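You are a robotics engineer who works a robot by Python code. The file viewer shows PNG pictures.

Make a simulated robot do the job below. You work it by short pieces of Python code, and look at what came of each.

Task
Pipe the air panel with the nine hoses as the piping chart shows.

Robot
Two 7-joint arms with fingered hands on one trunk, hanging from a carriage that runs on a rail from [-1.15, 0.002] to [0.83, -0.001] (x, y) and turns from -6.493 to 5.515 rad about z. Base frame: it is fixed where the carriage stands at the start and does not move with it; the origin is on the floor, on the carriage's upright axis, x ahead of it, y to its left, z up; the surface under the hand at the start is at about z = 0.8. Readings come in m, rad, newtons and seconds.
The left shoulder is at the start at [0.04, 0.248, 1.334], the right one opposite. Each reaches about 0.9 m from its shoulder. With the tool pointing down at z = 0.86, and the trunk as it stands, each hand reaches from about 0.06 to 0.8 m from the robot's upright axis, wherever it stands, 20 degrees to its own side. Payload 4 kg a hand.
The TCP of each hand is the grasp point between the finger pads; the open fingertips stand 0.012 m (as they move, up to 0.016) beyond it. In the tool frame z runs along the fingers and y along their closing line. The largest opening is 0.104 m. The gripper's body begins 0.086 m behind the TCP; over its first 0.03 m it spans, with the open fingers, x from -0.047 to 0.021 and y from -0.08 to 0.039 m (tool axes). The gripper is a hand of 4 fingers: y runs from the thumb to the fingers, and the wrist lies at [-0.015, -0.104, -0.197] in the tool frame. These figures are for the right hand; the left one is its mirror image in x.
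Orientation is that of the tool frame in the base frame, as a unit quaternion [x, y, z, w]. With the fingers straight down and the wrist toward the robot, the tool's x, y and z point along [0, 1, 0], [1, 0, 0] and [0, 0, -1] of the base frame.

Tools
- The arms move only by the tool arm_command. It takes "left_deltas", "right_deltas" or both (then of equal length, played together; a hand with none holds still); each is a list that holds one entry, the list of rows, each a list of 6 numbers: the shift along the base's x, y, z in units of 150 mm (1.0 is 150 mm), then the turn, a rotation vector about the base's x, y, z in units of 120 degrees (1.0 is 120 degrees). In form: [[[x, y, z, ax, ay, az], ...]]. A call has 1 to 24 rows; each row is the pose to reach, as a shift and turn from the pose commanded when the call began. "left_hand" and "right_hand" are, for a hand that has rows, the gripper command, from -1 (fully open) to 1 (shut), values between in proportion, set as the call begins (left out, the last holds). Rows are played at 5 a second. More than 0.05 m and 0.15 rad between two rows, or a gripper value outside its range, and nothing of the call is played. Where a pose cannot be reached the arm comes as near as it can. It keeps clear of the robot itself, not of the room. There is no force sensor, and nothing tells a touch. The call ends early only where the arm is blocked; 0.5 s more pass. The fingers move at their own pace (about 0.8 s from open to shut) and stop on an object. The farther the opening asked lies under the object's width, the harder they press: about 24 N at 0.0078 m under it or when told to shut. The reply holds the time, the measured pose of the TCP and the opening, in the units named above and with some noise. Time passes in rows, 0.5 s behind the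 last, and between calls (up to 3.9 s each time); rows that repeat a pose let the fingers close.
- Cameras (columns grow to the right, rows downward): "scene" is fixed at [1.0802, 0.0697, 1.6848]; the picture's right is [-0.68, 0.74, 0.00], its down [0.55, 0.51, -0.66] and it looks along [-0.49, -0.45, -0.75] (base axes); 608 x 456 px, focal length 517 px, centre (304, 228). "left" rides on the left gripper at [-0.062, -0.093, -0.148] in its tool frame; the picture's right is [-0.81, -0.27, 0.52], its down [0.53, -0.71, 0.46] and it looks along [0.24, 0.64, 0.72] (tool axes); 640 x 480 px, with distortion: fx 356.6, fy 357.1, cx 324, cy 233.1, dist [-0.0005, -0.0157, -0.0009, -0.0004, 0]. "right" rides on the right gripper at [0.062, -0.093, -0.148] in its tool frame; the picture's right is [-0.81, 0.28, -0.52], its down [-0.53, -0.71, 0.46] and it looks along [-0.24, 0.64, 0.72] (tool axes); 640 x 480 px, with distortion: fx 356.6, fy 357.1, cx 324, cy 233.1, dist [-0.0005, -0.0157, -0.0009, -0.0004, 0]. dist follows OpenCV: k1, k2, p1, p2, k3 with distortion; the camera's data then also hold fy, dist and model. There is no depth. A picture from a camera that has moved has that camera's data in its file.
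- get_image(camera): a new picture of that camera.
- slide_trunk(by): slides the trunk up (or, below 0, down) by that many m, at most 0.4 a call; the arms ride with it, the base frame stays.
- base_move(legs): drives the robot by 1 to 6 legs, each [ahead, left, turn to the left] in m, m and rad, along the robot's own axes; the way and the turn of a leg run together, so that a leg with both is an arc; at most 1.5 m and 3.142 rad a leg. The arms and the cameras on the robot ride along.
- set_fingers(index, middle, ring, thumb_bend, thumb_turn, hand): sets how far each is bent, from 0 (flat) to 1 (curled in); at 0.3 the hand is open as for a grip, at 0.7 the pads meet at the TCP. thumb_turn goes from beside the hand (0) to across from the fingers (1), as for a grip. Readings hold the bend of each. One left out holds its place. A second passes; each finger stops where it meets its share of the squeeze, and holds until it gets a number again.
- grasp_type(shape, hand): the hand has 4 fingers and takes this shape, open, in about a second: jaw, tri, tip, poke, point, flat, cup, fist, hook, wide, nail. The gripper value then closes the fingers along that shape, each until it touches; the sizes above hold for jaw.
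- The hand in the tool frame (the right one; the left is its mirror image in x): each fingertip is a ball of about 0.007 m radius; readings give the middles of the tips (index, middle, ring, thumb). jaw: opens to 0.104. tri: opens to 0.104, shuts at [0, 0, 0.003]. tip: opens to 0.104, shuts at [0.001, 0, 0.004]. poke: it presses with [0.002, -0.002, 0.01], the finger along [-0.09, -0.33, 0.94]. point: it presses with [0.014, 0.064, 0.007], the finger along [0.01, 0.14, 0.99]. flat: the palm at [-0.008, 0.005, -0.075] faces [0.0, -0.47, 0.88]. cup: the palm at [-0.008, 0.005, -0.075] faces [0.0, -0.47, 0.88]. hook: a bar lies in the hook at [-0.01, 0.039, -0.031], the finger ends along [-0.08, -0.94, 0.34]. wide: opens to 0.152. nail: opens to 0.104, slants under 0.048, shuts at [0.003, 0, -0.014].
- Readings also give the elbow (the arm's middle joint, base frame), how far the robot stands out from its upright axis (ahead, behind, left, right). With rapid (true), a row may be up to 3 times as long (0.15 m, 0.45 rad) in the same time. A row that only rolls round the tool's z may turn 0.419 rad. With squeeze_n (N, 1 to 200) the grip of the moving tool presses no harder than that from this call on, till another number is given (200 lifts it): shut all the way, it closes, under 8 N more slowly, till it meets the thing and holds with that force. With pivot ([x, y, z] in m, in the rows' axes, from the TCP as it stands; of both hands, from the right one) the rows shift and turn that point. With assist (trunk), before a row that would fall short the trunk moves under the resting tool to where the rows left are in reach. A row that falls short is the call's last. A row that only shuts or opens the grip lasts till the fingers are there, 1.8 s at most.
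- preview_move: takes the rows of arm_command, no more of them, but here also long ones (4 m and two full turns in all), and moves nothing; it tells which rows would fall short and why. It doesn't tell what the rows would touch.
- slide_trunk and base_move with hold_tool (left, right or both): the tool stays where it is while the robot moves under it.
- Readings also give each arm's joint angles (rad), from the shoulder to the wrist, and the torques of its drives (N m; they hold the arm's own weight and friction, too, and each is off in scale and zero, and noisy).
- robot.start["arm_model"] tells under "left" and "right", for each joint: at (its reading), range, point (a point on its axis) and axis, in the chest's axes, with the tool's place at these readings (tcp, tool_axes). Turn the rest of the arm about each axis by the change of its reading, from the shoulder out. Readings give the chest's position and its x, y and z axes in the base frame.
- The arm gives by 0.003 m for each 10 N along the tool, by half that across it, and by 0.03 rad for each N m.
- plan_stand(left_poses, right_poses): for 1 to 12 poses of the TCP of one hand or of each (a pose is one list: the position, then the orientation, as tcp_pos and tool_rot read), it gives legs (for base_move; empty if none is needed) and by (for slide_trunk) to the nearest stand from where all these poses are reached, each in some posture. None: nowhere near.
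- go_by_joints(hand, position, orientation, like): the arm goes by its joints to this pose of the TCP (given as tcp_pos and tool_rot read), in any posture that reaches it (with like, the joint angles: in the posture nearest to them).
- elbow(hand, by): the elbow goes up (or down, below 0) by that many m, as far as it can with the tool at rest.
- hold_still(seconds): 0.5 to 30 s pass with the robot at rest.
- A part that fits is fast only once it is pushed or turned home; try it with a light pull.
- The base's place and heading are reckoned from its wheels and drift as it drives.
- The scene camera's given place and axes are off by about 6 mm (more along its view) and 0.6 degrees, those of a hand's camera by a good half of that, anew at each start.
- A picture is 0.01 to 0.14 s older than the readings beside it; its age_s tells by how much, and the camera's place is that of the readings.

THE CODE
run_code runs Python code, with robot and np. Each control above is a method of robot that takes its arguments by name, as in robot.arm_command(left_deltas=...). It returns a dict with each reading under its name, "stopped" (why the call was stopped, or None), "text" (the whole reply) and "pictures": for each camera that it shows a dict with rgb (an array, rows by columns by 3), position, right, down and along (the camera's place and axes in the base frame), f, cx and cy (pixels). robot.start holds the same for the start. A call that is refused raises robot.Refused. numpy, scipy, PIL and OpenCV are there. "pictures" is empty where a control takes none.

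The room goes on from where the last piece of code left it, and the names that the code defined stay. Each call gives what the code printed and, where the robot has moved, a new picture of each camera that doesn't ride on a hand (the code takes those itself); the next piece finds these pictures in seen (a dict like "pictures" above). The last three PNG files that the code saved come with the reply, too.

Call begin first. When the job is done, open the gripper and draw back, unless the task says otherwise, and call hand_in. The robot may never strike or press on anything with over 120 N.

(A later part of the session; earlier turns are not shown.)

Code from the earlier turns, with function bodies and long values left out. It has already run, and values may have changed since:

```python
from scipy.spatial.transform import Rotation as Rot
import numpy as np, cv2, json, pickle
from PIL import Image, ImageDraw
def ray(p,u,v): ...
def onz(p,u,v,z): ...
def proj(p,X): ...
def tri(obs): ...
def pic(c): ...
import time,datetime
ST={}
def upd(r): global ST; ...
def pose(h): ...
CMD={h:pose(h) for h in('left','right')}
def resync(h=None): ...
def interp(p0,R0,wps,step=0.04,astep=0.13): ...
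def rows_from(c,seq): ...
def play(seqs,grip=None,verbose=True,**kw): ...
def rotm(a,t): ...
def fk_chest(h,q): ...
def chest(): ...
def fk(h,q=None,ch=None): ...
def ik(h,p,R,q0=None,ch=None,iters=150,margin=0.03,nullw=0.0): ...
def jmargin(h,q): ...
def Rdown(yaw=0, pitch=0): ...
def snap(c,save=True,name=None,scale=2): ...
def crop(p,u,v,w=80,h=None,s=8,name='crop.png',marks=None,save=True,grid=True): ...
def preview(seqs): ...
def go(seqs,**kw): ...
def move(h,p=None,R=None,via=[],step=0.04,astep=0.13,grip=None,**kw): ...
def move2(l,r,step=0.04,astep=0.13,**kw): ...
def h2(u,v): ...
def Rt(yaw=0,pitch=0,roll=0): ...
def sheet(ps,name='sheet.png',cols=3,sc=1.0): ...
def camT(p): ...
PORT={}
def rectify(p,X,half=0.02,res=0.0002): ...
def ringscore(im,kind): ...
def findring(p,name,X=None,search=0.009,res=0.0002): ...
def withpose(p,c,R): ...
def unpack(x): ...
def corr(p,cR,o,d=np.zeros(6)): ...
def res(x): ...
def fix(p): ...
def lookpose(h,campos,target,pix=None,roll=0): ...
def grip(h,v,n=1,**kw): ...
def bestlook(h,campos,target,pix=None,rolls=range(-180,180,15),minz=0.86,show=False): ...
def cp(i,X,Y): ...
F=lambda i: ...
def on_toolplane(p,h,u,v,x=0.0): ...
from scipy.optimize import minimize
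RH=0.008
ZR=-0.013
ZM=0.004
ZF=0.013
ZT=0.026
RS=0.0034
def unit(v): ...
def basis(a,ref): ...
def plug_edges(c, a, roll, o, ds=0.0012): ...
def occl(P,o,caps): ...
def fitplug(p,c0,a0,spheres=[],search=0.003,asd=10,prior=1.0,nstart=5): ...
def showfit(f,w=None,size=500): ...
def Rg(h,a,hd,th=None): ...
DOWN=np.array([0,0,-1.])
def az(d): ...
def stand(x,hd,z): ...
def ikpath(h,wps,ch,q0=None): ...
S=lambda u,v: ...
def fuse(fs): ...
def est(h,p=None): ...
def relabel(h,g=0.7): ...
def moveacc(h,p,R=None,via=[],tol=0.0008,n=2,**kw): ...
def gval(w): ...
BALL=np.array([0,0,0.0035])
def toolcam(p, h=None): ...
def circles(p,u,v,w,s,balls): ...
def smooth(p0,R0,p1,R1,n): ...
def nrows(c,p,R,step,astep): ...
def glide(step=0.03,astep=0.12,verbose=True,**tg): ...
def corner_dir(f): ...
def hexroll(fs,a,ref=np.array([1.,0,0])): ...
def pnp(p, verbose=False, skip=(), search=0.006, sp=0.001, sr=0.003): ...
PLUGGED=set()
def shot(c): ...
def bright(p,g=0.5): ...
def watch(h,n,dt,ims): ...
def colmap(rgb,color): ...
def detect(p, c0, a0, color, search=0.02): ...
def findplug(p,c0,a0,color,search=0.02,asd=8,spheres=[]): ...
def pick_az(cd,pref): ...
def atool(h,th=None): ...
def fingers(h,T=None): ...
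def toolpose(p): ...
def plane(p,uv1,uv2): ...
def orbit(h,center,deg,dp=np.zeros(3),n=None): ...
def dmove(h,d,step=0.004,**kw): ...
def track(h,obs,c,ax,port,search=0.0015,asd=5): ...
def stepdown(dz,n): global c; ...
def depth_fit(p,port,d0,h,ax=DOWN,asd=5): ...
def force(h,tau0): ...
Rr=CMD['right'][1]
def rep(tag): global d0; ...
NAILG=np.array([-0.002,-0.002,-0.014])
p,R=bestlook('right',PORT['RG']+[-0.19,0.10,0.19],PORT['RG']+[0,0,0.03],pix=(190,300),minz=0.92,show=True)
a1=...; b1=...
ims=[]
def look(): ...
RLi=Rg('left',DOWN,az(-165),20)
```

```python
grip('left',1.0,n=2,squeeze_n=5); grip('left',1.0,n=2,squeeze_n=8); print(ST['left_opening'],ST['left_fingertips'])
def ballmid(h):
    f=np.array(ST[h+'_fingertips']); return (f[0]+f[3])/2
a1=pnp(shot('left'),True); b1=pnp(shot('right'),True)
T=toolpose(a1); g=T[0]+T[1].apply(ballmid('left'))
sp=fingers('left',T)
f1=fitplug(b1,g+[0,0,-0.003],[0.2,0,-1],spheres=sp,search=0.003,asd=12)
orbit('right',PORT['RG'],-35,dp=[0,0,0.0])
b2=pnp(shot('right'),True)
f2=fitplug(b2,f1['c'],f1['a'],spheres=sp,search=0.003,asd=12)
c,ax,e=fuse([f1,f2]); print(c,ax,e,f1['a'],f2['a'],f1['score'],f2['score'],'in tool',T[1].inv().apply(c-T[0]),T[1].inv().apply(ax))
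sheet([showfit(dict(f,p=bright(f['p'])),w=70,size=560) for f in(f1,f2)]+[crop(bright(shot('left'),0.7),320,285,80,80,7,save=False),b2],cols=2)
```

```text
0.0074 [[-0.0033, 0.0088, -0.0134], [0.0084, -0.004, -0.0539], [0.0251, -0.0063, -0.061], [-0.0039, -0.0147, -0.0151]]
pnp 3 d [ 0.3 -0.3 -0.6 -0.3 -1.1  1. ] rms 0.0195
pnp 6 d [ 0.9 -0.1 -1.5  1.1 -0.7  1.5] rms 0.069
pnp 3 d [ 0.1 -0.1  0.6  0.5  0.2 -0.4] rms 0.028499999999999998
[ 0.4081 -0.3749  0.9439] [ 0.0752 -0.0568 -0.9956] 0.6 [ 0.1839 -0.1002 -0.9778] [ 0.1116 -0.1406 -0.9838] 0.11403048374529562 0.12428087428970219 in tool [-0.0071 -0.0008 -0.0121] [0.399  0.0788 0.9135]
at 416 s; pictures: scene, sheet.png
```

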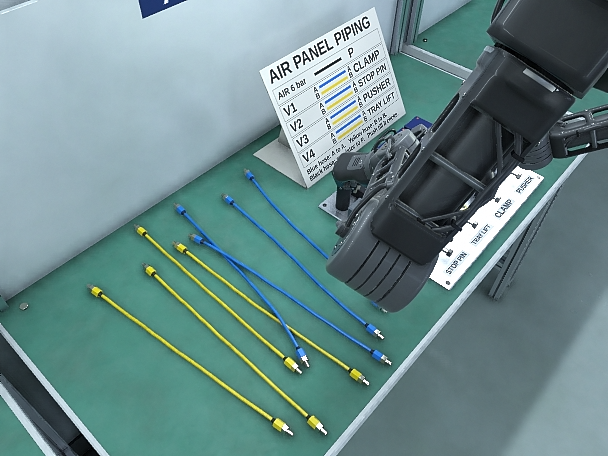

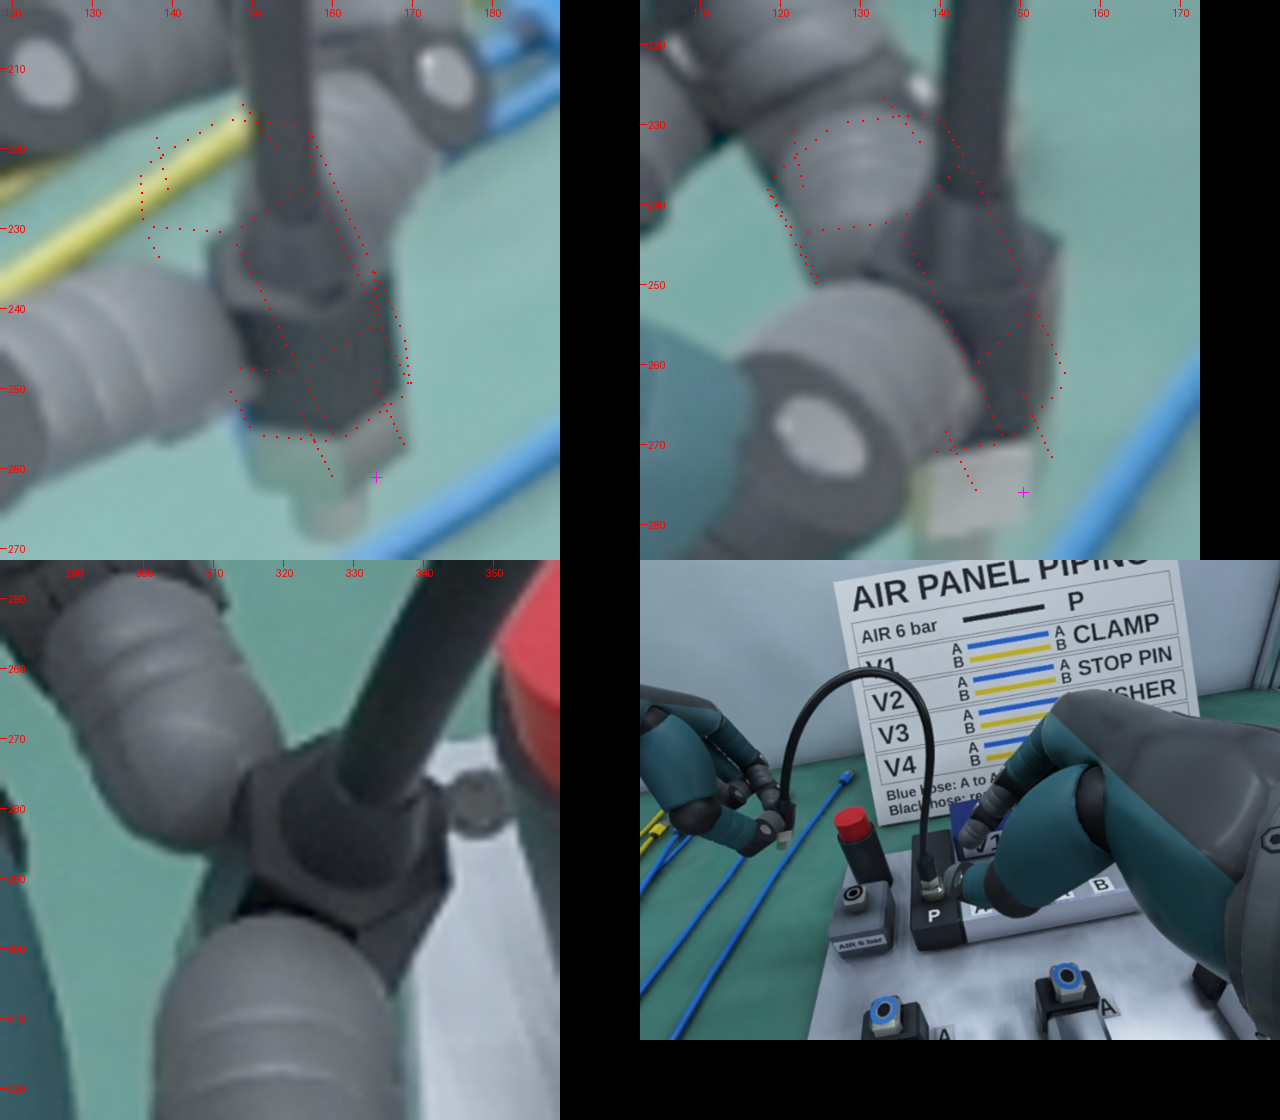

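```python
_ang=np.arange(6)*np.pi/3
def _model():
    # points in plug frame (x,y radial with a corner on +x, z axial): edges and colour samples
    V=RH*np.c_[np.cos(_ang),np.sin(_ang),np.zeros(6)]; Z=np.array([0,0,1.]); E=[];Cs=[]
    def seg(p0,p1,w,n,f1,f2,kind):
        for t in (np.arange(n)+.5)/n*0.9+0.05: E.append(np.r_[p0+t*(p1-p0),unit(p1-p0),w,f1,f2,kind])
    for i in range(6):
        j=(i+1)%6
        seg(V[i]+Z*ZR,V[i]+Z*ZM,1,10,i,(i-1)%6,0); seg(V[i]+Z*ZM,V[i]+Z*ZF,.8,5,i,(i-1)%6,0)
        seg(V[i]+Z*ZM,V[j]+Z*ZM,1,5,i,i,1); seg(V[i]+Z*ZR,V[j]+Z*ZR,1,5,i,6,1); seg(V[i]+Z*ZF,V[j]+Z*ZF,.8,5,i,7,1)
        for t in(0.25,0.75):
            q=V[i]+t*(V[j]-V[i])
            for z in(-0.0115,-0.007,-0.002,0.0025): Cs.append(np.r_[q+Z*z,1,i])
            for z in(0.006,0.010): Cs.append(np.r_[q+Z*z,-1,i])
    return np.array(E),np.array(Cs)
ME,MC=_model(); FN=np.r_[np.c_[np.cos(_ang+np.pi/6),np.sin(_ang+np.pi/6),np.zeros(6)],[[0,0,-1],[0,0,1]]]; FD=np.r_[np.full(6,RH*.866),-ZR,ZF]
class View:
    def __init__(s,p,c0,color,spheres=[],rad=0.06):
        s.p=p; s.o=np.array(p['position']); s.color=color
        s.S=np.array([x[0] for x in spheres]).reshape(-1,3); s.Sr=np.array([x[1] for x in spheres])
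        u0,v0=proj(p,c0); s.sc=p['f']/np.linalg.norm(c0-s.o); r=int(rad*s.sc)+6; s.x0=np.array([int(u0-r),int(v0-r)])
        raw=np.array(Image.fromarray(p['rgb']).crop((*s.x0,*(s.x0+2*r)))); im=np.sqrt(raw.astype(np.float32)/255+0.02); s.G={}
        for sg in(1.6,0.6):
            b=cv2.resize(cv2.GaussianBlur(im,(0,0),sg),None,fx=3,fy=3,interpolation=cv2.INTER_CUBIC)
            s.G[sg]=(cv2.Sobel(b,cv2.CV_32F,1,0)/8*3*(sg+.6),cv2.Sobel(b,cv2.CV_32F,0,1)/8*3*(sg+.6))
        s.C=cv2.resize(cv2.GaussianBlur(colmap(raw,color).astype(np.float32),(0,0),0.7),None,fx=3,fy=3,interpolation=cv2.INTER_LINEAR)
    def geom(s,c,M):
        o=M.T@(s.o-c); vis=(FN@o-FD)>0.02*np.linalg.norm(o)
        v1=vis[ME[:,7].astype(int)]; v2=vis[ME[:,8].astype(int)]; k=v1|v2
        W=(ME[:,6]*np.where((ME[:,9]==0)&v1&v2,0.6,1))[k]; P=ME[k,:3]; T=ME[k,3:6]
        e2=unit([-o[1],o[0],0]); Z=np.array([0,0,1.]); P2=[];T2=[]
        t=np.linspace(0.05,.95,8)[:,None]; t2=np.linspace(0.1,.9,4)[:,None]
        for sg in(1,-1):
            P2+=[sg*e2*RS+Z*(ZF+.001)+t*Z*0.0095,sg*e2*(0.0048-0.0014*t2)+Z*(ZR-0.007*t2)]; T2+=[np.tile(Z,(8,1)),np.tile(unit(-sg*e2*0.0014-Z*0.007),(4,1))]
        P2=np.vstack(P2); T2=np.vstack(T2); d=o-P2; tt=(np.where(P2[:,2]>0,ZF,ZR)-P2[:,2])/(d[:,2]+1e-9)
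        W2=0.8*~((tt>0)&(np.linalg.norm((P2+d*tt[:,None])[:,:2],axis=1)<0.0075))
        kc=vis[MC[:,4].astype(int)]; Pc=MC[kc,:3]; Sc=MC[kc,3]*np.clip((FN@unit(o))[MC[kc,4].astype(int)]*2,0,1)
        Po=np.array([sg*e2*0.0105+Z*z for sg in(1,-1) for z in(-0.011,-0.006,-0.001,0.004)])
        Pc=np.vstack([Pc,Po]); Sc=np.r_[Sc,-0.7*np.ones(8)]
        P=np.vstack([P,P2])@M.T+c; T=np.vstack([T,T2])@M.T; W=np.r_[W,W2]; Pc=Pc@M.T+c
        if len(s.S):
            Q=np.vstack([P,Pc]); D=Q-s.o; L=np.linalg.norm(D,axis=1); D/=L[:,None]; so=s.S-s.o; t=D@so.T
            dd=np.sqrt(np.maximum(np.sum(so*so,1)-t*t,0))-s.Sr
            m=np.where(t<L[:,None]+0.004,np.clip(dd/0.0012,0,1),1).min(1); W=W*m[:len(P)]; Sc=Sc*m[len(P):]
        return P,T,W,Pc,Sc
    def score(s,c,M,sg,cw=0.12):
        P,T,W,Pc,Sc=s.geom(c,M); n=len(P)
        uv=proj(s.p,np.vstack([P,P+T*1e-3,Pc])); t=uv[n:2*n]-uv[:n]; ln=np.linalg.norm(t,axis=1); t/=ln[:,None]; W=W*np.minimum(1,ln/(s.sc*1e-3)+0.1)
        m=((uv-s.x0+.5)*3-.5).astype(np.float32); mx,my=np.ascontiguousarray(m[:,0])[None],np.ascontiguousarray(m[:,1])[None]
        gx=cv2.remap(s.G[sg][0],mx[:,:n],my[:,:n],cv2.INTER_LINEAR)[0]; gy=cv2.remap(s.G[sg][1],mx[:,:n],my[:,:n],cv2.INTER_LINEAR)[0]
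        gn=np.linalg.norm(gx*t[:,1:2]-gy*t[:,0:1],axis=1); gt=np.linalg.norm(gx*t[:,0:1]+gy*t[:,1:2],axis=1)
        e=np.sum(W*(np.sqrt(np.maximum(gn-0.5*gt,0)+0.01)-0.1))/(W.sum()+25)
        cv=cv2.remap(s.C,mx[:,2*n:],my[:,2*n:],cv2.INTER_LINEAR)[0]
        return e+cw*(np.sum(Sc*(cv-0.5))/(np.abs(Sc).sum()+4))*2
def frame(a,cd):
    a=unit(a); e1,e2=basis(a,np.array(cd,float)); return np.array([e1,e2,a]).T
def jfit(views,cands,nstart=4,shift=0.0004,prior=None):
    sc=[(sum(v.score(c,M,1.6,0.25) for v in views),i) for i,(c,M) in enumerate(cands)]; sc.sort(reverse=True); best=None; nv=len(views)
    for _,i in sc[:nstart]:
        c0,M0=cands[i]
        def un(x): return c0+x[:3]*1e-3, M0@Rot.from_rotvec([x[3]*.05,x[4]*.05,x[5]*.15]).as_matrix()
        def cost(x,sg,cw):
            c,M=un(x); r=-sum(v.score(c,M,sg,cw) for v in views)/nv+2e-5*np.sum(x[:3]**2)
            return r+(prior(c,M) if prior else 0)
        x=np.zeros(6)
        for sg,st,mf,cw in((1.6,1.5,150,0.25),(0.6,0.7,200,0.1),(0.6,0.3,120,0.1)):
            r=minimize(cost,x,args=(sg,cw),method='Nelder-Mead',options=dict(initial_simplex=np.vstack([x,x+np.eye(6)*st]),xatol=0.03,fatol=2e-5,maxfev=mf,adaptive=True)); x=r.x
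        if best is None or r.fun<best[0]: best=(r.fun,*un(x))
    return dict(c=best[1],M=best[2],a=best[2][:,2],cd=best[2][:,0],tip=best[1]+best[2][:,2]*ZT,score=-best[0],views=views,each=[round(v.score(best[1],best[2],0.6,0),3) for v in views])
def showj(F,w=None,size=500,extra=[],g=0.7):
    out=[]
    for v in F['views']:
        p=v.p; P,T,W,_,_=v.geom(F['c'],F['M']); uc=proj(p,F['c']+F['a']*0.004); ww=w or int(0.075*v.sc); s=max(1,size//ww)
        im=crop(bright(p,g),*uc,ww,ww,s,save=False); d=ImageDraw.Draw(im); u0=int(round(uc[0]-ww/2)); v0=int(round(uc[1]-ww/2))
        for m in np.atleast_2d(proj(p,P[W>0.3])):
            x,y=(m[0]-u0+.5)*s,(m[1]-v0+.5)*s; d.rectangle([x-.5,y-.5,x+.5,y+.5],fill=(255,0,0))
        for X,col in [(F['tip'],(255,0,255))]+[(e,(0,255,0)) for e in extra]:
            m=proj(p,X); x,y=(m[0]-u0+.5)*s,(m[1]-v0+.5)*s; d.line([x-5,y,x+5,y],fill=col); d.line([x,y-5,x,y+5],fill=col)
        out.append(im)
    return out
def inhand_cands(h,T,ths,ss=(-0.006,-0.002,0.002,0.006),lats=(-0.003,0,0.003)):
    g=T[0]+T[1].apply(ballmid(h)); y=T[1].apply([0,1,0]); out=[]
    for th in ths:
        a=T[1].apply(atool(h,th)); l=np.cross(y,a)
        for s_ in ss:
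            for la in lats:
                for dy in(-0.001,0.001): out.append((g+a*s_+l*la+y*dy,frame(a,l)))
    return out
t0=time.time()
vs=[View(x,g,'black',sp) for x in(b1,b2)]
Fj=jfit(vs,inhand_cands('left',T,range(20,81,8)))
print(time.time()-t0,Fj['c'],Fj['a'],Fj['each'],'in tool',T[1].inv().apply(Fj['c']-T[0]),T[1].inv().apply(Fj['a']))
sheet(showj(Fj))
```

```text
3.230050802230835 [ 0.4088 -0.3751  0.9358] [ 0.4354 -0.0265 -0.8998] [np.float64(0.18), np.float64(0.168)] in tool [-0.0037 -0.0004 -0.0048] [0.6996 0.1419 0.7003]
at 416 s; pictures: sheet.png
```

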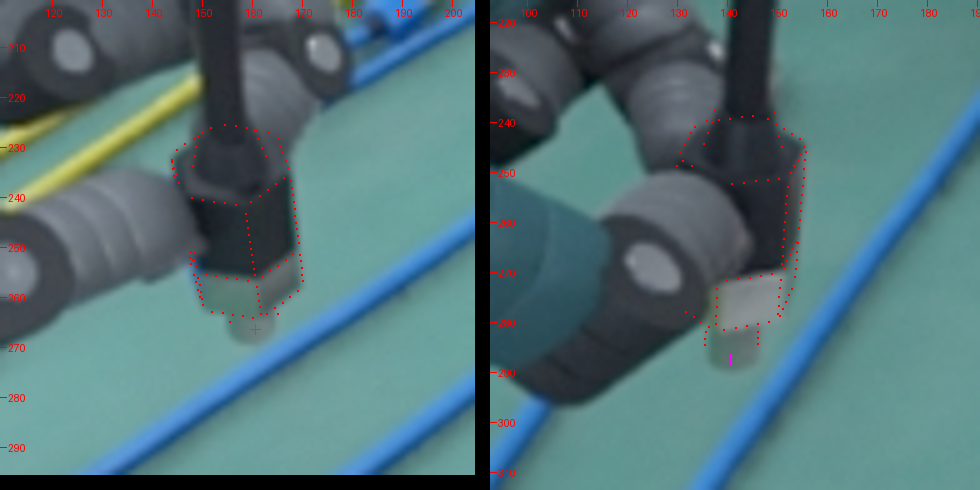

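```python
def minrot(a,b):
    v=np.cross(a,b); s=np.linalg.norm(v)
    return Rot.from_rotvec(v/s*np.arctan2(s,np.dot(a,b))) if s>1e-9 else Rot.identity()
def align(h,F,port,height,rot=True,step=0.015):
    # relative correction: move the tool so that the measured plug stands upright with its tip at 'height' over the port
    dR=minrot(F['a'],DOWN) if rot else Rot.identity(); p0,R0=CMD[h]; tgt=PORT[port]+[0,0,height]
    off=F.get('off',np.zeros(3))
    p1=tgt-off+dR.apply(p0+off-F['tip'])
    glide(**{h:(p1,dR*R0)},step=step,astep=0.07,verbose=False)
    M=dR.as_matrix()@F['M']; return tgt-M[:,2]*ZT,M
def around(c,M,d=0.002,da=0.1):
    out=[]
    for dx in(-d,0,d):
        for dy in(-d,0,d):
            for dz in(-d,0,d):
                for r in(0,): out.append((c+[dx,dy,dz],M))
    for rv in([da,0,0],[-da,0,0],[0,da,0],[0,-da,0],[0,0,0.3],[0,0,-0.3]): out.append((c,M@Rot.from_rotvec(rv).as_matrix()))
    return out
c,M=align('left',Fj,'RG',0.010)
a1=pnp(shot('left'),True); T=toolpose(a1); sp=fingers('left',T)
b2=pnp(shot('right'),True)
orbit('right',PORT['RG'],40)
b1=pnp(shot('right'),True)
Fj=jfit([View(x,c,'black',sp) for x in(b1,b2)],around(c,M))
print(Fj['a'],Fj['each'],(Fj['tip']-PORT['RG'])*1000,ST['left_opening'])
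sheet(showj(Fj,w=90,size=630,extra=[PORT['RG']])+[crop(bright(shot('left'),0.7),320,285,90,90,7,save=False)])
```

```text
pnp 5 d [-0.3  0.  -0.5  0.5 -1.4  0.9] rms 0.06149999999999999
pnp 3 d [ 0.6 -0.3 -0.2  0.4 -0.1 -0. ] rms 0.0225
pnp 5 d [ 0.8  0.5 -1.1  1.7  1.5 -0.3] rms 0.078
[-0.0312  0.0139 -0.9994] [np.float64(0.185), np.float64(0.135)] [-1.0345  1.0799 11.1975] 0.007
at 421 s; pictures: scene, sheet.png
```

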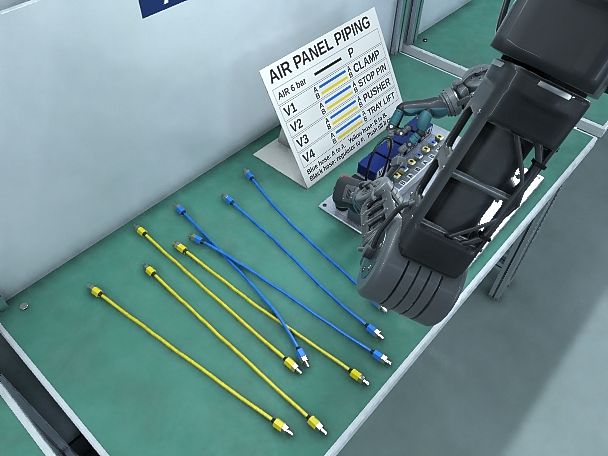

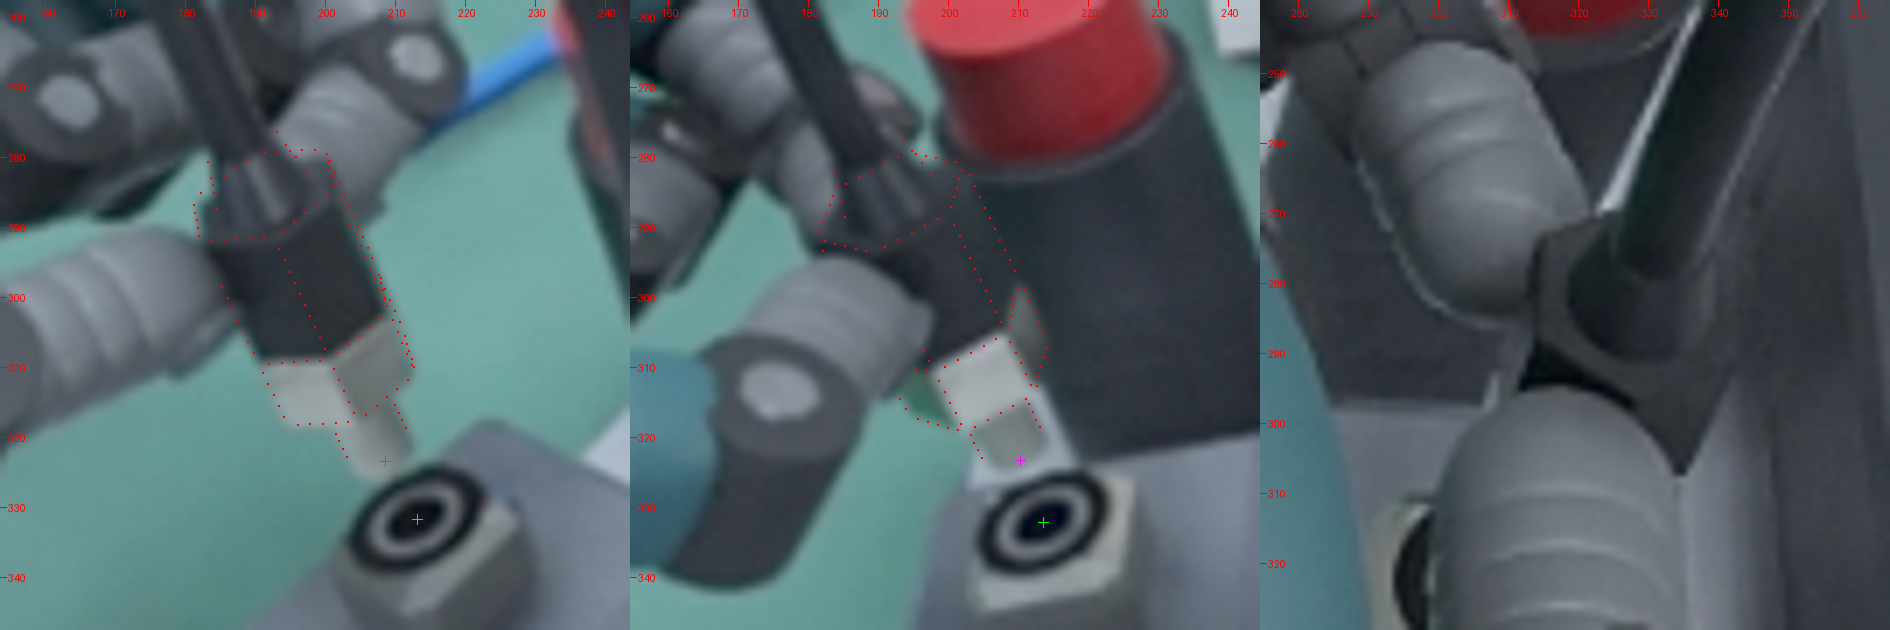

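```python
OTHER={'left':'right','right':'left'}
def measure(h,port,color,c,M,OBS,fingersT=None):
    p=withpose(shot(OTHER[h]),*camT(OBS)); P=PORT[port]
    T=toolpose(shot(h)); v=View(p,c,color,fingers(h,T))
    o=v.o; hd=unit(np.r_[(P-o)[:2],0])
    # keep the tip on the port axis in the direction that this view cannot see
    pr=lambda c,M: 0.004*(np.dot(c+M[:,2]*ZF-P,hd)/0.001)**2+0.002*(np.dot(M[:,2],hd)/0.05)**2
    cands=[(c+[0,0,dz],M) for dz in(-0.003,0,0.003,0.006)]
    F=jfit([v],cands,nstart=2,prior=pr); F['depth']=P[2]-F['tip'][2]; F['lat']=np.cross(hd,F['c']+F['a']*ZF-P)[2]
    return F
def feed(h,port,color,c,M,OBS,steps,fmax=9,dstop=0.007,ims=None,tau0=None):
    tau0=np.array(ST[h+'_joint torques']) if tau0 is None else tau0
    for dz in steps:
        if dz: dmove(h,[0,0,-dz])
        F=measure(h,port,color,c+[0,0,-dz],M,OBS); c,M=F['c'],F['M']; Fo=force(h,tau0); ft=np.array(ST[h+'_fingertips'])
        print(f"lag {(pose(h)[0][2]-CMD[h][0][2])*1000:.1f} depth {F['depth']*1000:.1f} lat {F['lat']*1000:.1f} a {F['a'].round(2)} F {Fo.round(1)} gap {np.linalg.norm(ft[0]-ft[3])*1000:.1f} sc {F['each'][0]:.2f}")
        if ims is not None: ims+=showj(F,w=66,size=400)
        if Fo[2]>fmax or F['depth']>dstop: break
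    return c,M,F
OBS=b1
c,M=align('left',Fj,'RG',0.003,rot=False)
ims=[]
c,M,Fm=feed('left','RG','black',c,M,OBS,[0,0.003,0.003,0.003,0.003],ims=ims)
sheet(ims,cols=5)
```

```text
lag 0.3 depth -3.3 lat 0.8 a [-0.01  0.05 -1.  ] F [-0. -0. -0.] gap 24.3 sc 0.20
lag 0.9 depth -0.3 lat 0.4 a [-0.01  0.04 -1.  ] F [-0.7 -0.5 -1.3] gap 24.3 sc 0.20
lag 2.2 depth 1.2 lat 0.3 a [-0.03  0.06 -1.  ] F [-1.6 -1.5  0.1] gap 24.3 sc 0.20
lag 4.1 depth 1.4 lat 0.1 a [-0.02  0.07 -1.  ] F [ 1.1 -0.1  3.4] gap 23.7 sc 0.18
lag -0.2 depth 1.1 lat 1.0 a [ 0.05  0.1  -0.99] F [-0.   0.4  0.4] gap 13.0 sc 0.08
at 425 s; pictures: scene, sheet.png
```

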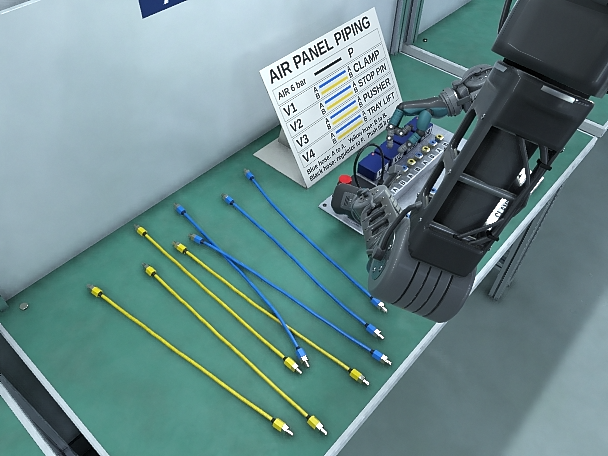

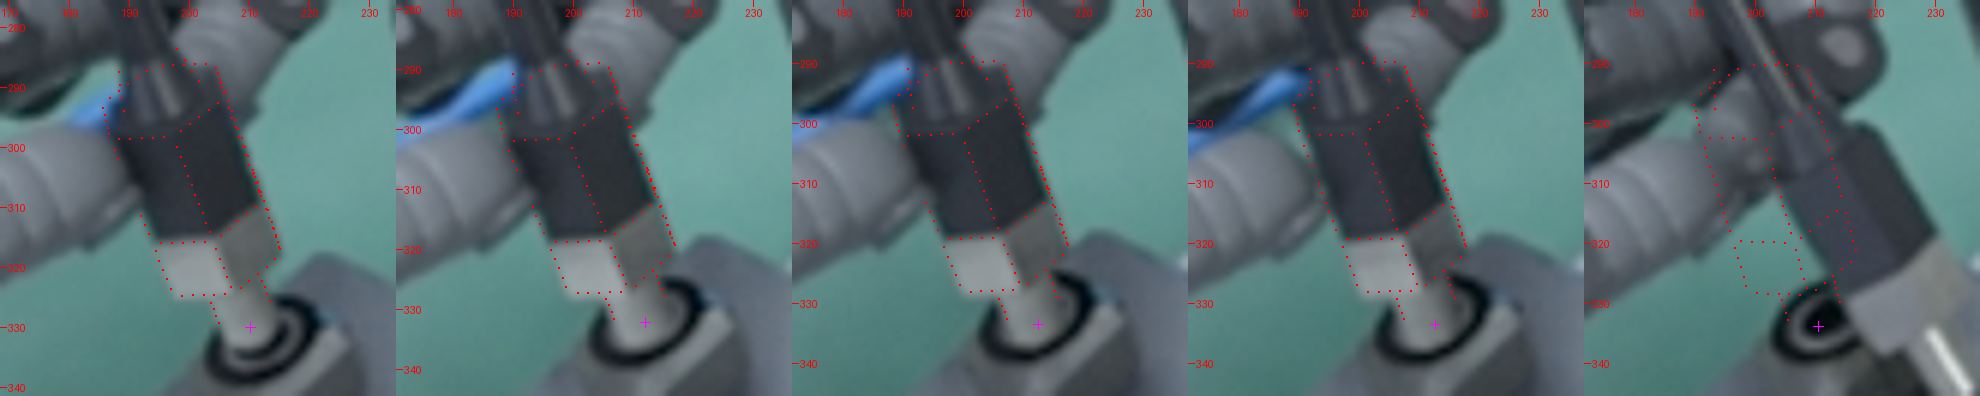

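```python
b0=shot('right')
glide(left=(CMD['left'][0]+[0.07,0.04,0.07],None),step=0.015,verbose=False)
upd(robot.grasp_type(shape='tip',hand='left')); grip('left',gval(0.034),squeeze_n=10)
upd(robot.hold_still(seconds=6))
a1=pnp(shot('left'),True); b1=pnp(shot('right'),True); sheet([b0,b1,a1])
```

```text
pnp 8 d [-0.7 -0.5  0.2 -1.  -0.9  2. ] rms 0.056999999999999995
pnp 5 d [ 0.8  0.5 -1.1  0.6  1.1  0.6] rms 0.0735
at 437 s; pictures: scene, sheet.png
```

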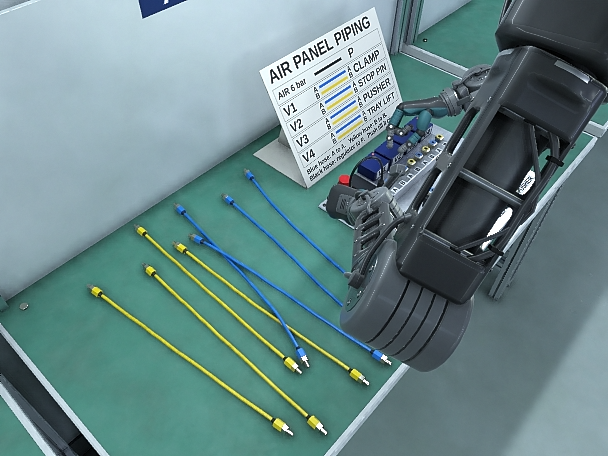

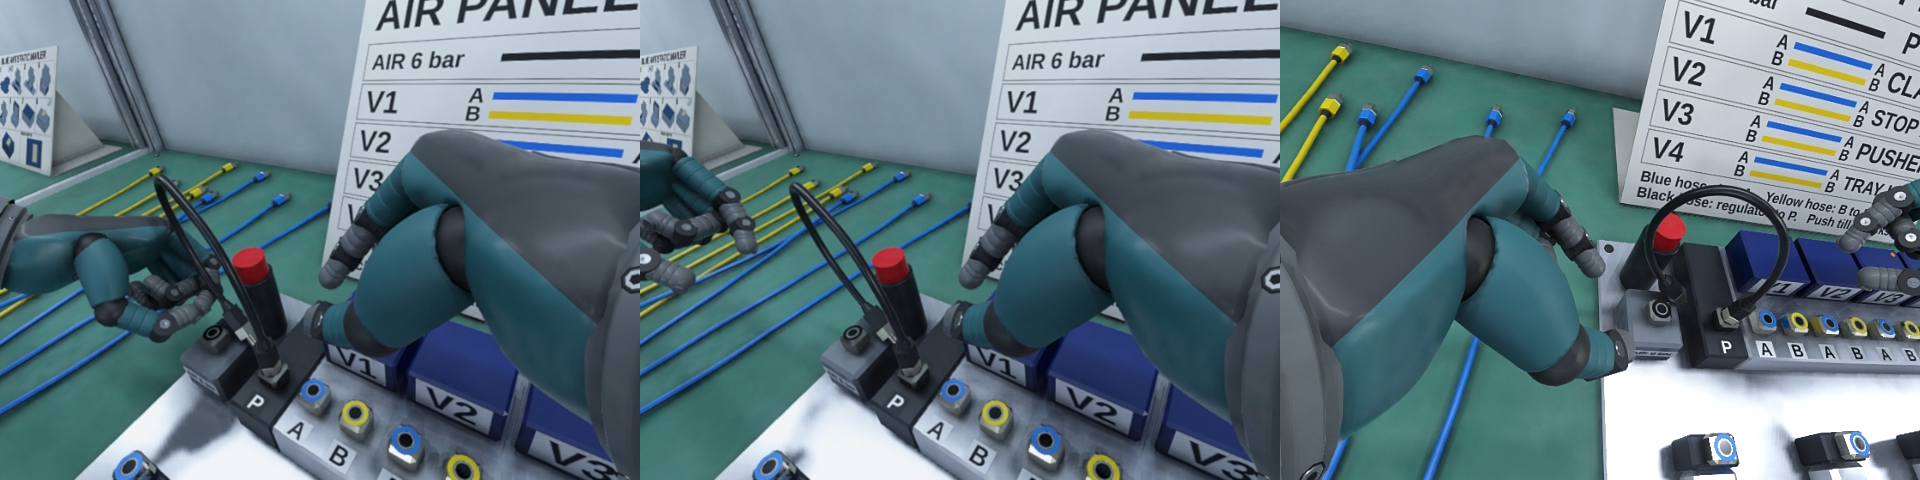

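```python
sheet([crop(bright(a1,0.6),400,295,90,90,7,save=False),crop(bright(b1,0.6),243,325,90,90,7,save=False)])
Xc,e=tri([(a1,391,291),(b1,237,320)]); print(Xc,e)
```

```text
[ 0.3727 -0.3892  0.8594] [array([ 0.1, -1.5]), array([-0.7,  1.4])]
at 437 s; pictures: sheet.png
```

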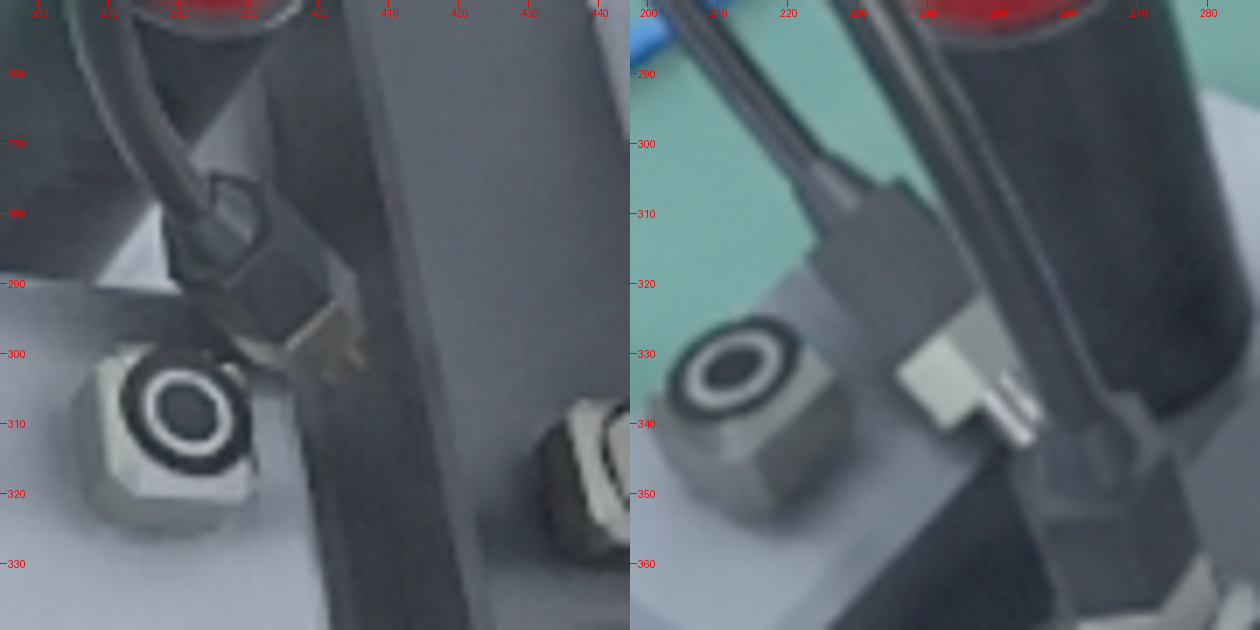

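```python
Xr,e1=tri([(a1,386.5,284),(b1,229.5,312)]); Xt,e2=tri([(a1,403,302),(b1,255,342)]); print(Xr,e1,Xt,e2,np.linalg.norm(Xt-Xr))
a=unit(Xt-Xr); c=Xr+0.013*a
cands=[(c+[dx,dy,dz],frame(a,Rot.from_rotvec(a*r).apply([0,1,0]))) for r in np.arange(0,1.04,0.17) for dx in(-.002,0,.002) for dy in(-.002,0,.002) for dz in(-.002,0,.002)]
Fj=jfit([View(x,c,'black') for x in(a1,b1)],cands); print(Fj['c'],Fj['a'],Fj['cd'],Fj['each'])
sheet(showj(Fj,g=0.6,size=600))
```

```text
[ 0.3793 -0.3902  0.866 ] [array([ 0. , -0.2]), array([-0.1,  0.2])] [ 0.3556 -0.3878  0.8442] [array([ 0. , -0.9]), array([-0.5,  0.9])] 0.03224719627284207
[ 0.3713 -0.3909  0.858 ] [-0.693   0.0139 -0.7208] [ 0.6229  0.5149 -0.589 ] [np.float64(0.144), np.float64(0.167)]
at 437 s; pictures: sheet.png
```

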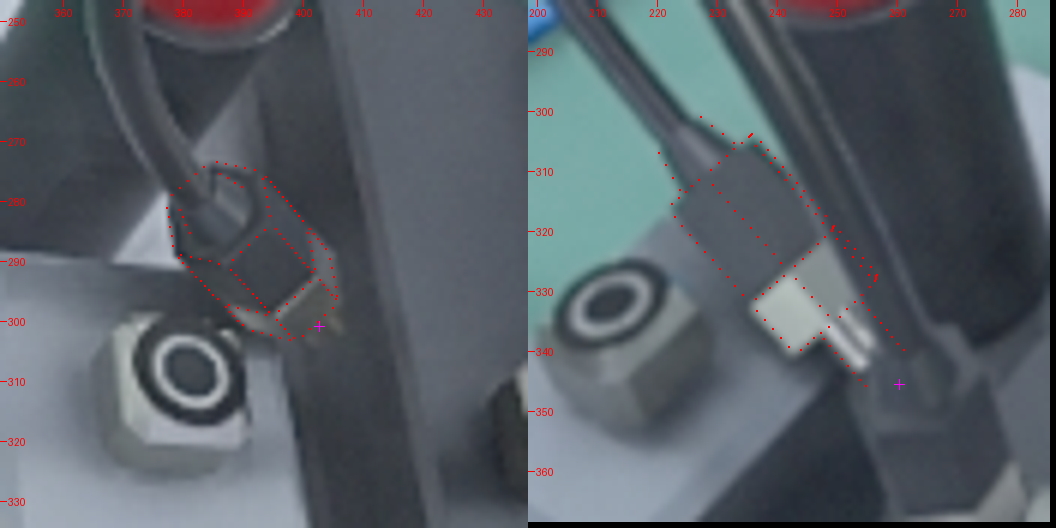

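```python
def tri_curve(p1,pts1,p2,poly2):
    # for each pixel in view 1, the depth at which it falls on the polyline of view 2
    poly2=np.array(poly2,float); D=np.vstack([poly2[i]+np.outer(np.linspace(0,1,30),poly2[i+1]-poly2[i]) for i in range(len(poly2)-1)]); out=[]
    for uv in pts1:
        o,d=ray(p1,*uv); ts=np.arange(0.1,0.7,0.0005); X=o+np.outer(ts,d); U=proj(p2,X)
        dd=np.linalg.norm(U[:,None]-D[None],axis=2).min(1); k=dd.argmin(); out.append((X[k],dd[k]))
    return out
sheet([crop(bright(a1,0.6),430,250,160,160,5,save=False),crop(bright(b1,0.6),215,260,180,180,4,save=False)])
for X,e in tri_curve(a1,[(376,272),(369,258),(367.5,240),(372,220),(384,203)],b1,[(224,305),(203,280),(180,248),(163,218),(154,195)]): print(X,e)
```

```text
[ 0.3931 -0.3917  0.8795] 0.16875496618513006
[ 0.4052 -0.3916  0.8971] 0.2956621492006602
[ 0.4143 -0.3906  0.9193] 0.04982181051374934
[ 0.4187 -0.3906  0.94  ] 0.3885485192327832
[ 0.4176 -0.3898  0.9572] 0.3322227396782387
at 437 s; pictures: sheet.png
```

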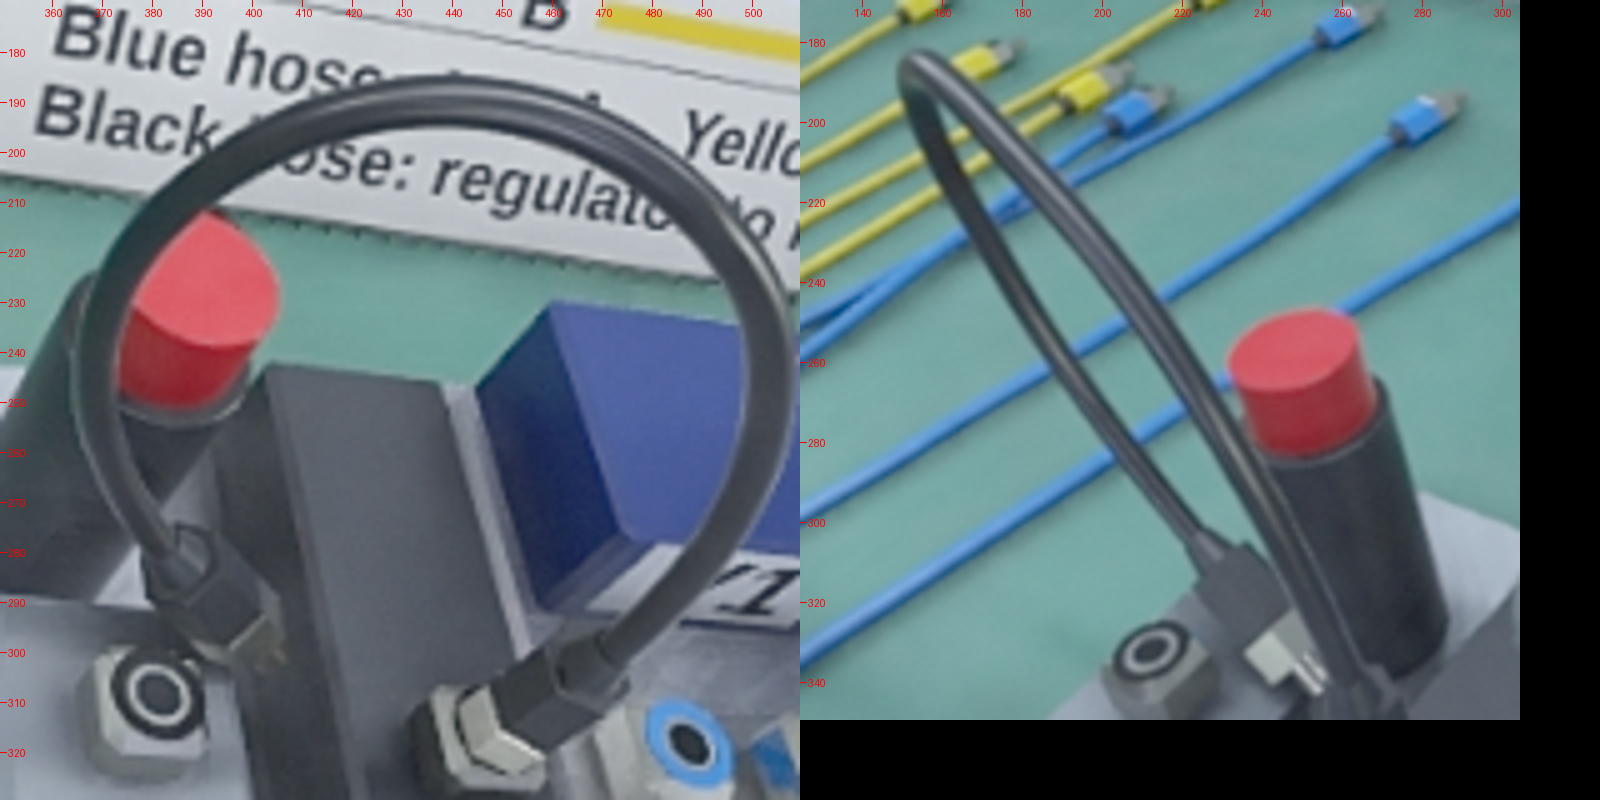

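```python
hp=np.array([0.4185,-0.3906,0.938]); RL=Rg('left',[-0.1,0,-1],az(-165),55)
grip('left',gval(0.028))
glide(left=(hp-RL.apply(BALL+[0,0,0.03]),RL),verbose=False); relabel('left')
glide(left=(hp-RL.apply(BALL+[0,0,0.001]),RL),step=0.012)
a0=shot('left')
grip('left',1.0,n=4,squeeze_n=4); print(ST['left_opening'],ST['left_fingertips'])
a1=shot('left')
glide(left=(CMD['left'][0]+[0.01,0,0.035],None),step=0.01,verbose=False)
glide(left=(CMD['left'][0]+[0.05,0.025,0.0],None),step=0.01,verbose=False); print(ST['left_opening'],ST['left_fingertips'])
upd(robot.hold_still(seconds=3))
a2=shot('left'); b1=shot('right')
sheet([crop(bright(x,0.7),330,295,120,120,4,save=False) for x in(a0,a1,a2)]+[b1],cols=4,sc=0.8)
```

```text
left [ 0.422  -0.3915  0.9409] err [-0.0003 -0.0019  0.0007] aerr [ 0.     -0.0005 -0.0029] open 0.0273 q [-0.272, 0.41, -0.52, 1.538, -0.829, 0.098, 2.279]
0.0001 [[-0.0018, 0.0072, 0.0049], [0.0088, -0.0044, -0.0542], [0.0252, -0.0057, -0.0619], [-0.0011, -0.0119, 0.0038]]
0.0001 [[-0.0019, 0.0056, 0.005], [0.0096, -0.0049, -0.0554], [0.0252, -0.0057, -0.0619], [-0.0008, -0.0115, 0.0046]]
at 450 s; pictures: scene
```

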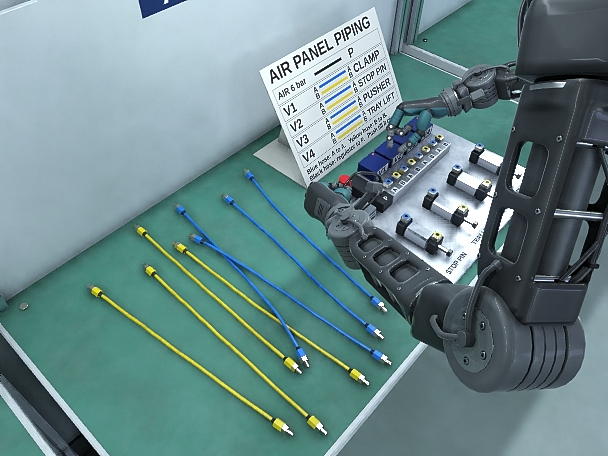

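View /workdir/runs/start0/sheet.png

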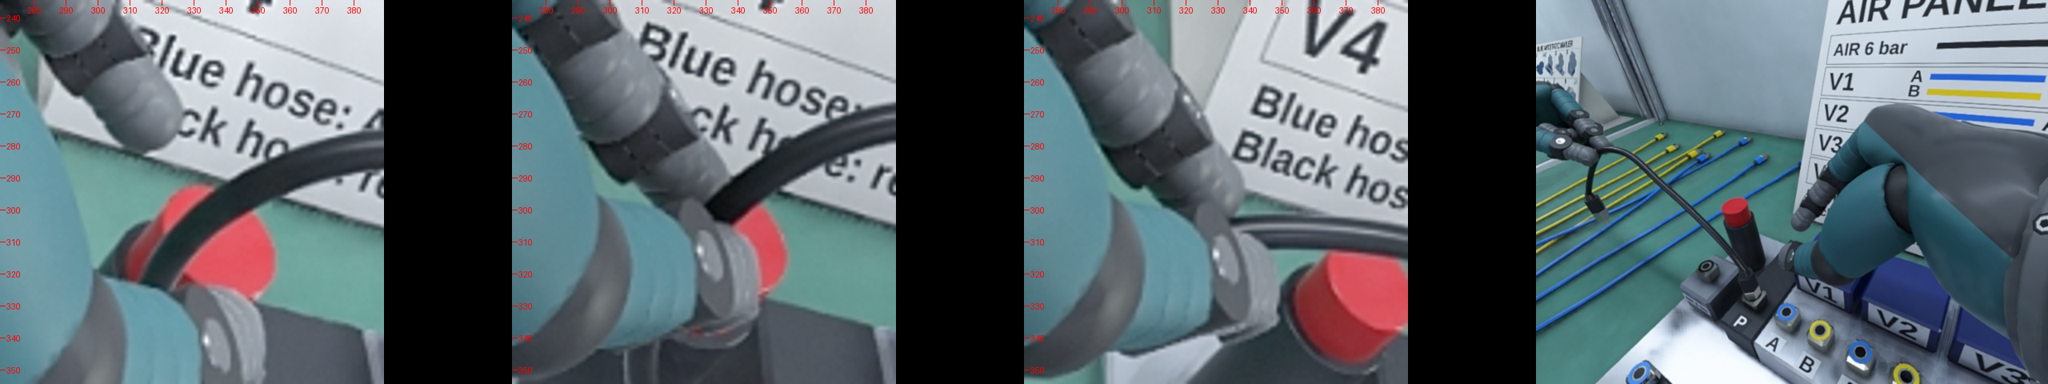

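```python
def sheet(ps,name='sheet.png',cols=3,sc=1.0):
    ims=[p if isinstance(p,Image.Image) else Image.fromarray(p['rgb']) for p in ps]
    w,h=max(i.width for i in ims),max(i.height for i in ims); rows=(len(ims)+cols-1)//cols
    im=Image.new('RGB',(w*min(cols,len(ims)),h*rows))
    for i,x in enumerate(ims): im.paste(x,((i%cols)*w,(i//cols)*h))
    sc=min(sc,1900/im.width,1900/im.height)
    if sc!=1: im=im.resize((int(im.width*sc),int(im.height*sc)),Image.BICUBIC)
    im.save(name)
glide(left=(CMD['left'][0]+[-0.025,0.005,-0.035],None),step=0.01,verbose=False)
b0=shot('right')
grip('left',gval(0.034),n=3,squeeze_n=10)
glide(left=(CMD['left'][0]+[0.08,0.02,0.02],None),step=0.015,verbose=False)
upd(robot.hold_still(seconds=6))
a1=pnp(shot('left'),True); b1=pnp(shot('right'),True); sheet([b0,b1,a1])
```

```text
pnp 8 d [-1.  -0.7  0.3 -1.7 -1.3  1.9] rms 0.1575
pnp 5 d [ 0.8  0.7 -1.2 -0.1  1.1  0.5] rms 0.0765
at 462 s; pictures: scene, sheet.png
```

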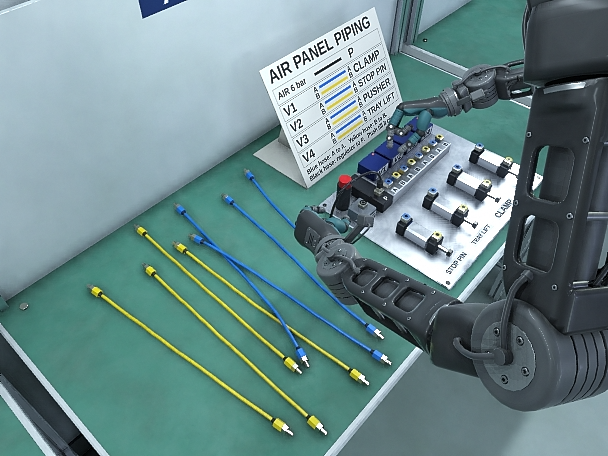

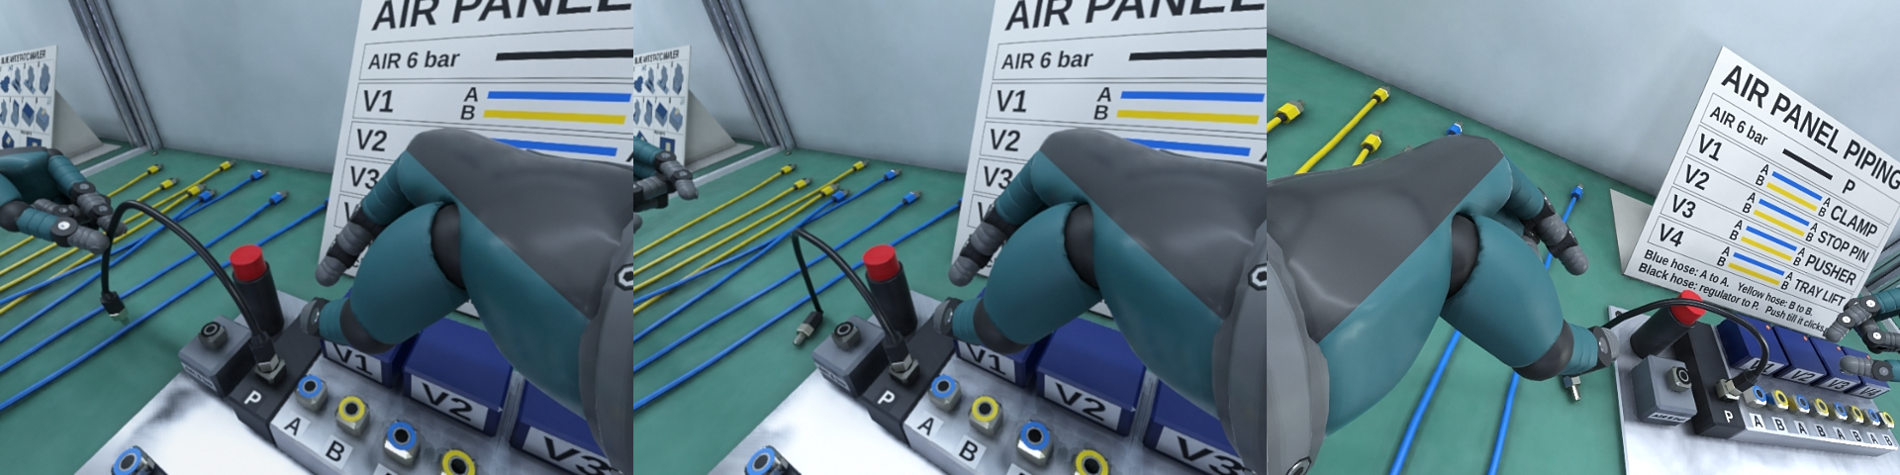

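```python
X,e=tri([(a1,(1573-1267)/.9896,388/.9896),(b1,(807-633.3)/.9896,328/.9896)]); print(X,e)
p,R=bestlook('left',X+[0.16,0.04,0.14],X,pix=(430,330),minz=0.85,show=True); glide(left=(p,R),verbose=False)
a2=pnp(shot('left'),True)
p,R=bestlook('left',X+[0.05,0.16,0.15],X,pix=(430,330),minz=0.85,show=True); glide(left=(p,R),verbose=False)
a3=pnp(shot('left'),True)
sheet([crop(bright(x,0.7),*proj(x,X),120,120,5,save=False) for x in(a2,a3,b1)])
```

```text
[ 0.4678 -0.3722  0.8076] [array([ 0.6, -5.4]), array([-2.5,  4.1])]
(np.float64(2.8567057672023157), array([ 0.496 , -0.4157,  0.8507]), Rotation.from_matrix(array([[ 0.3185, -0.7611, -0.565 ],
                            [-0.8928, -0.4412,  0.091 ],
                            [-0.3185,  0.4755, -0.82  ]])), 15, array([ 0.3402,  0.2661, -0.4636,  0.508 , -1.1816,  1.1862,  1.2055]))
pnp 2 d [-0.4  0.8  0.6 -0.2  1.5 -2.1] rms 0.0135
(np.float64(1.6842870185561112), array([ 0.4942, -0.3749,  0.8756]), Rotation.from_matrix(array([[ 0.798 , -0.5854, -0.1432],
                            [-0.583 , -0.6899, -0.4291],
                            [ 0.1524,  0.4259, -0.8918]])), 30, array([-0.3877,  0.2609, -0.2752,  1.4932, -1.3006,  0.2453,  1.1443]))
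pnp 3 d [-0.8 -0.2  0.1 -0.3 -2.7 -1. ] rms 0.0405
at 468 s; pictures: scene, sheet.png
```

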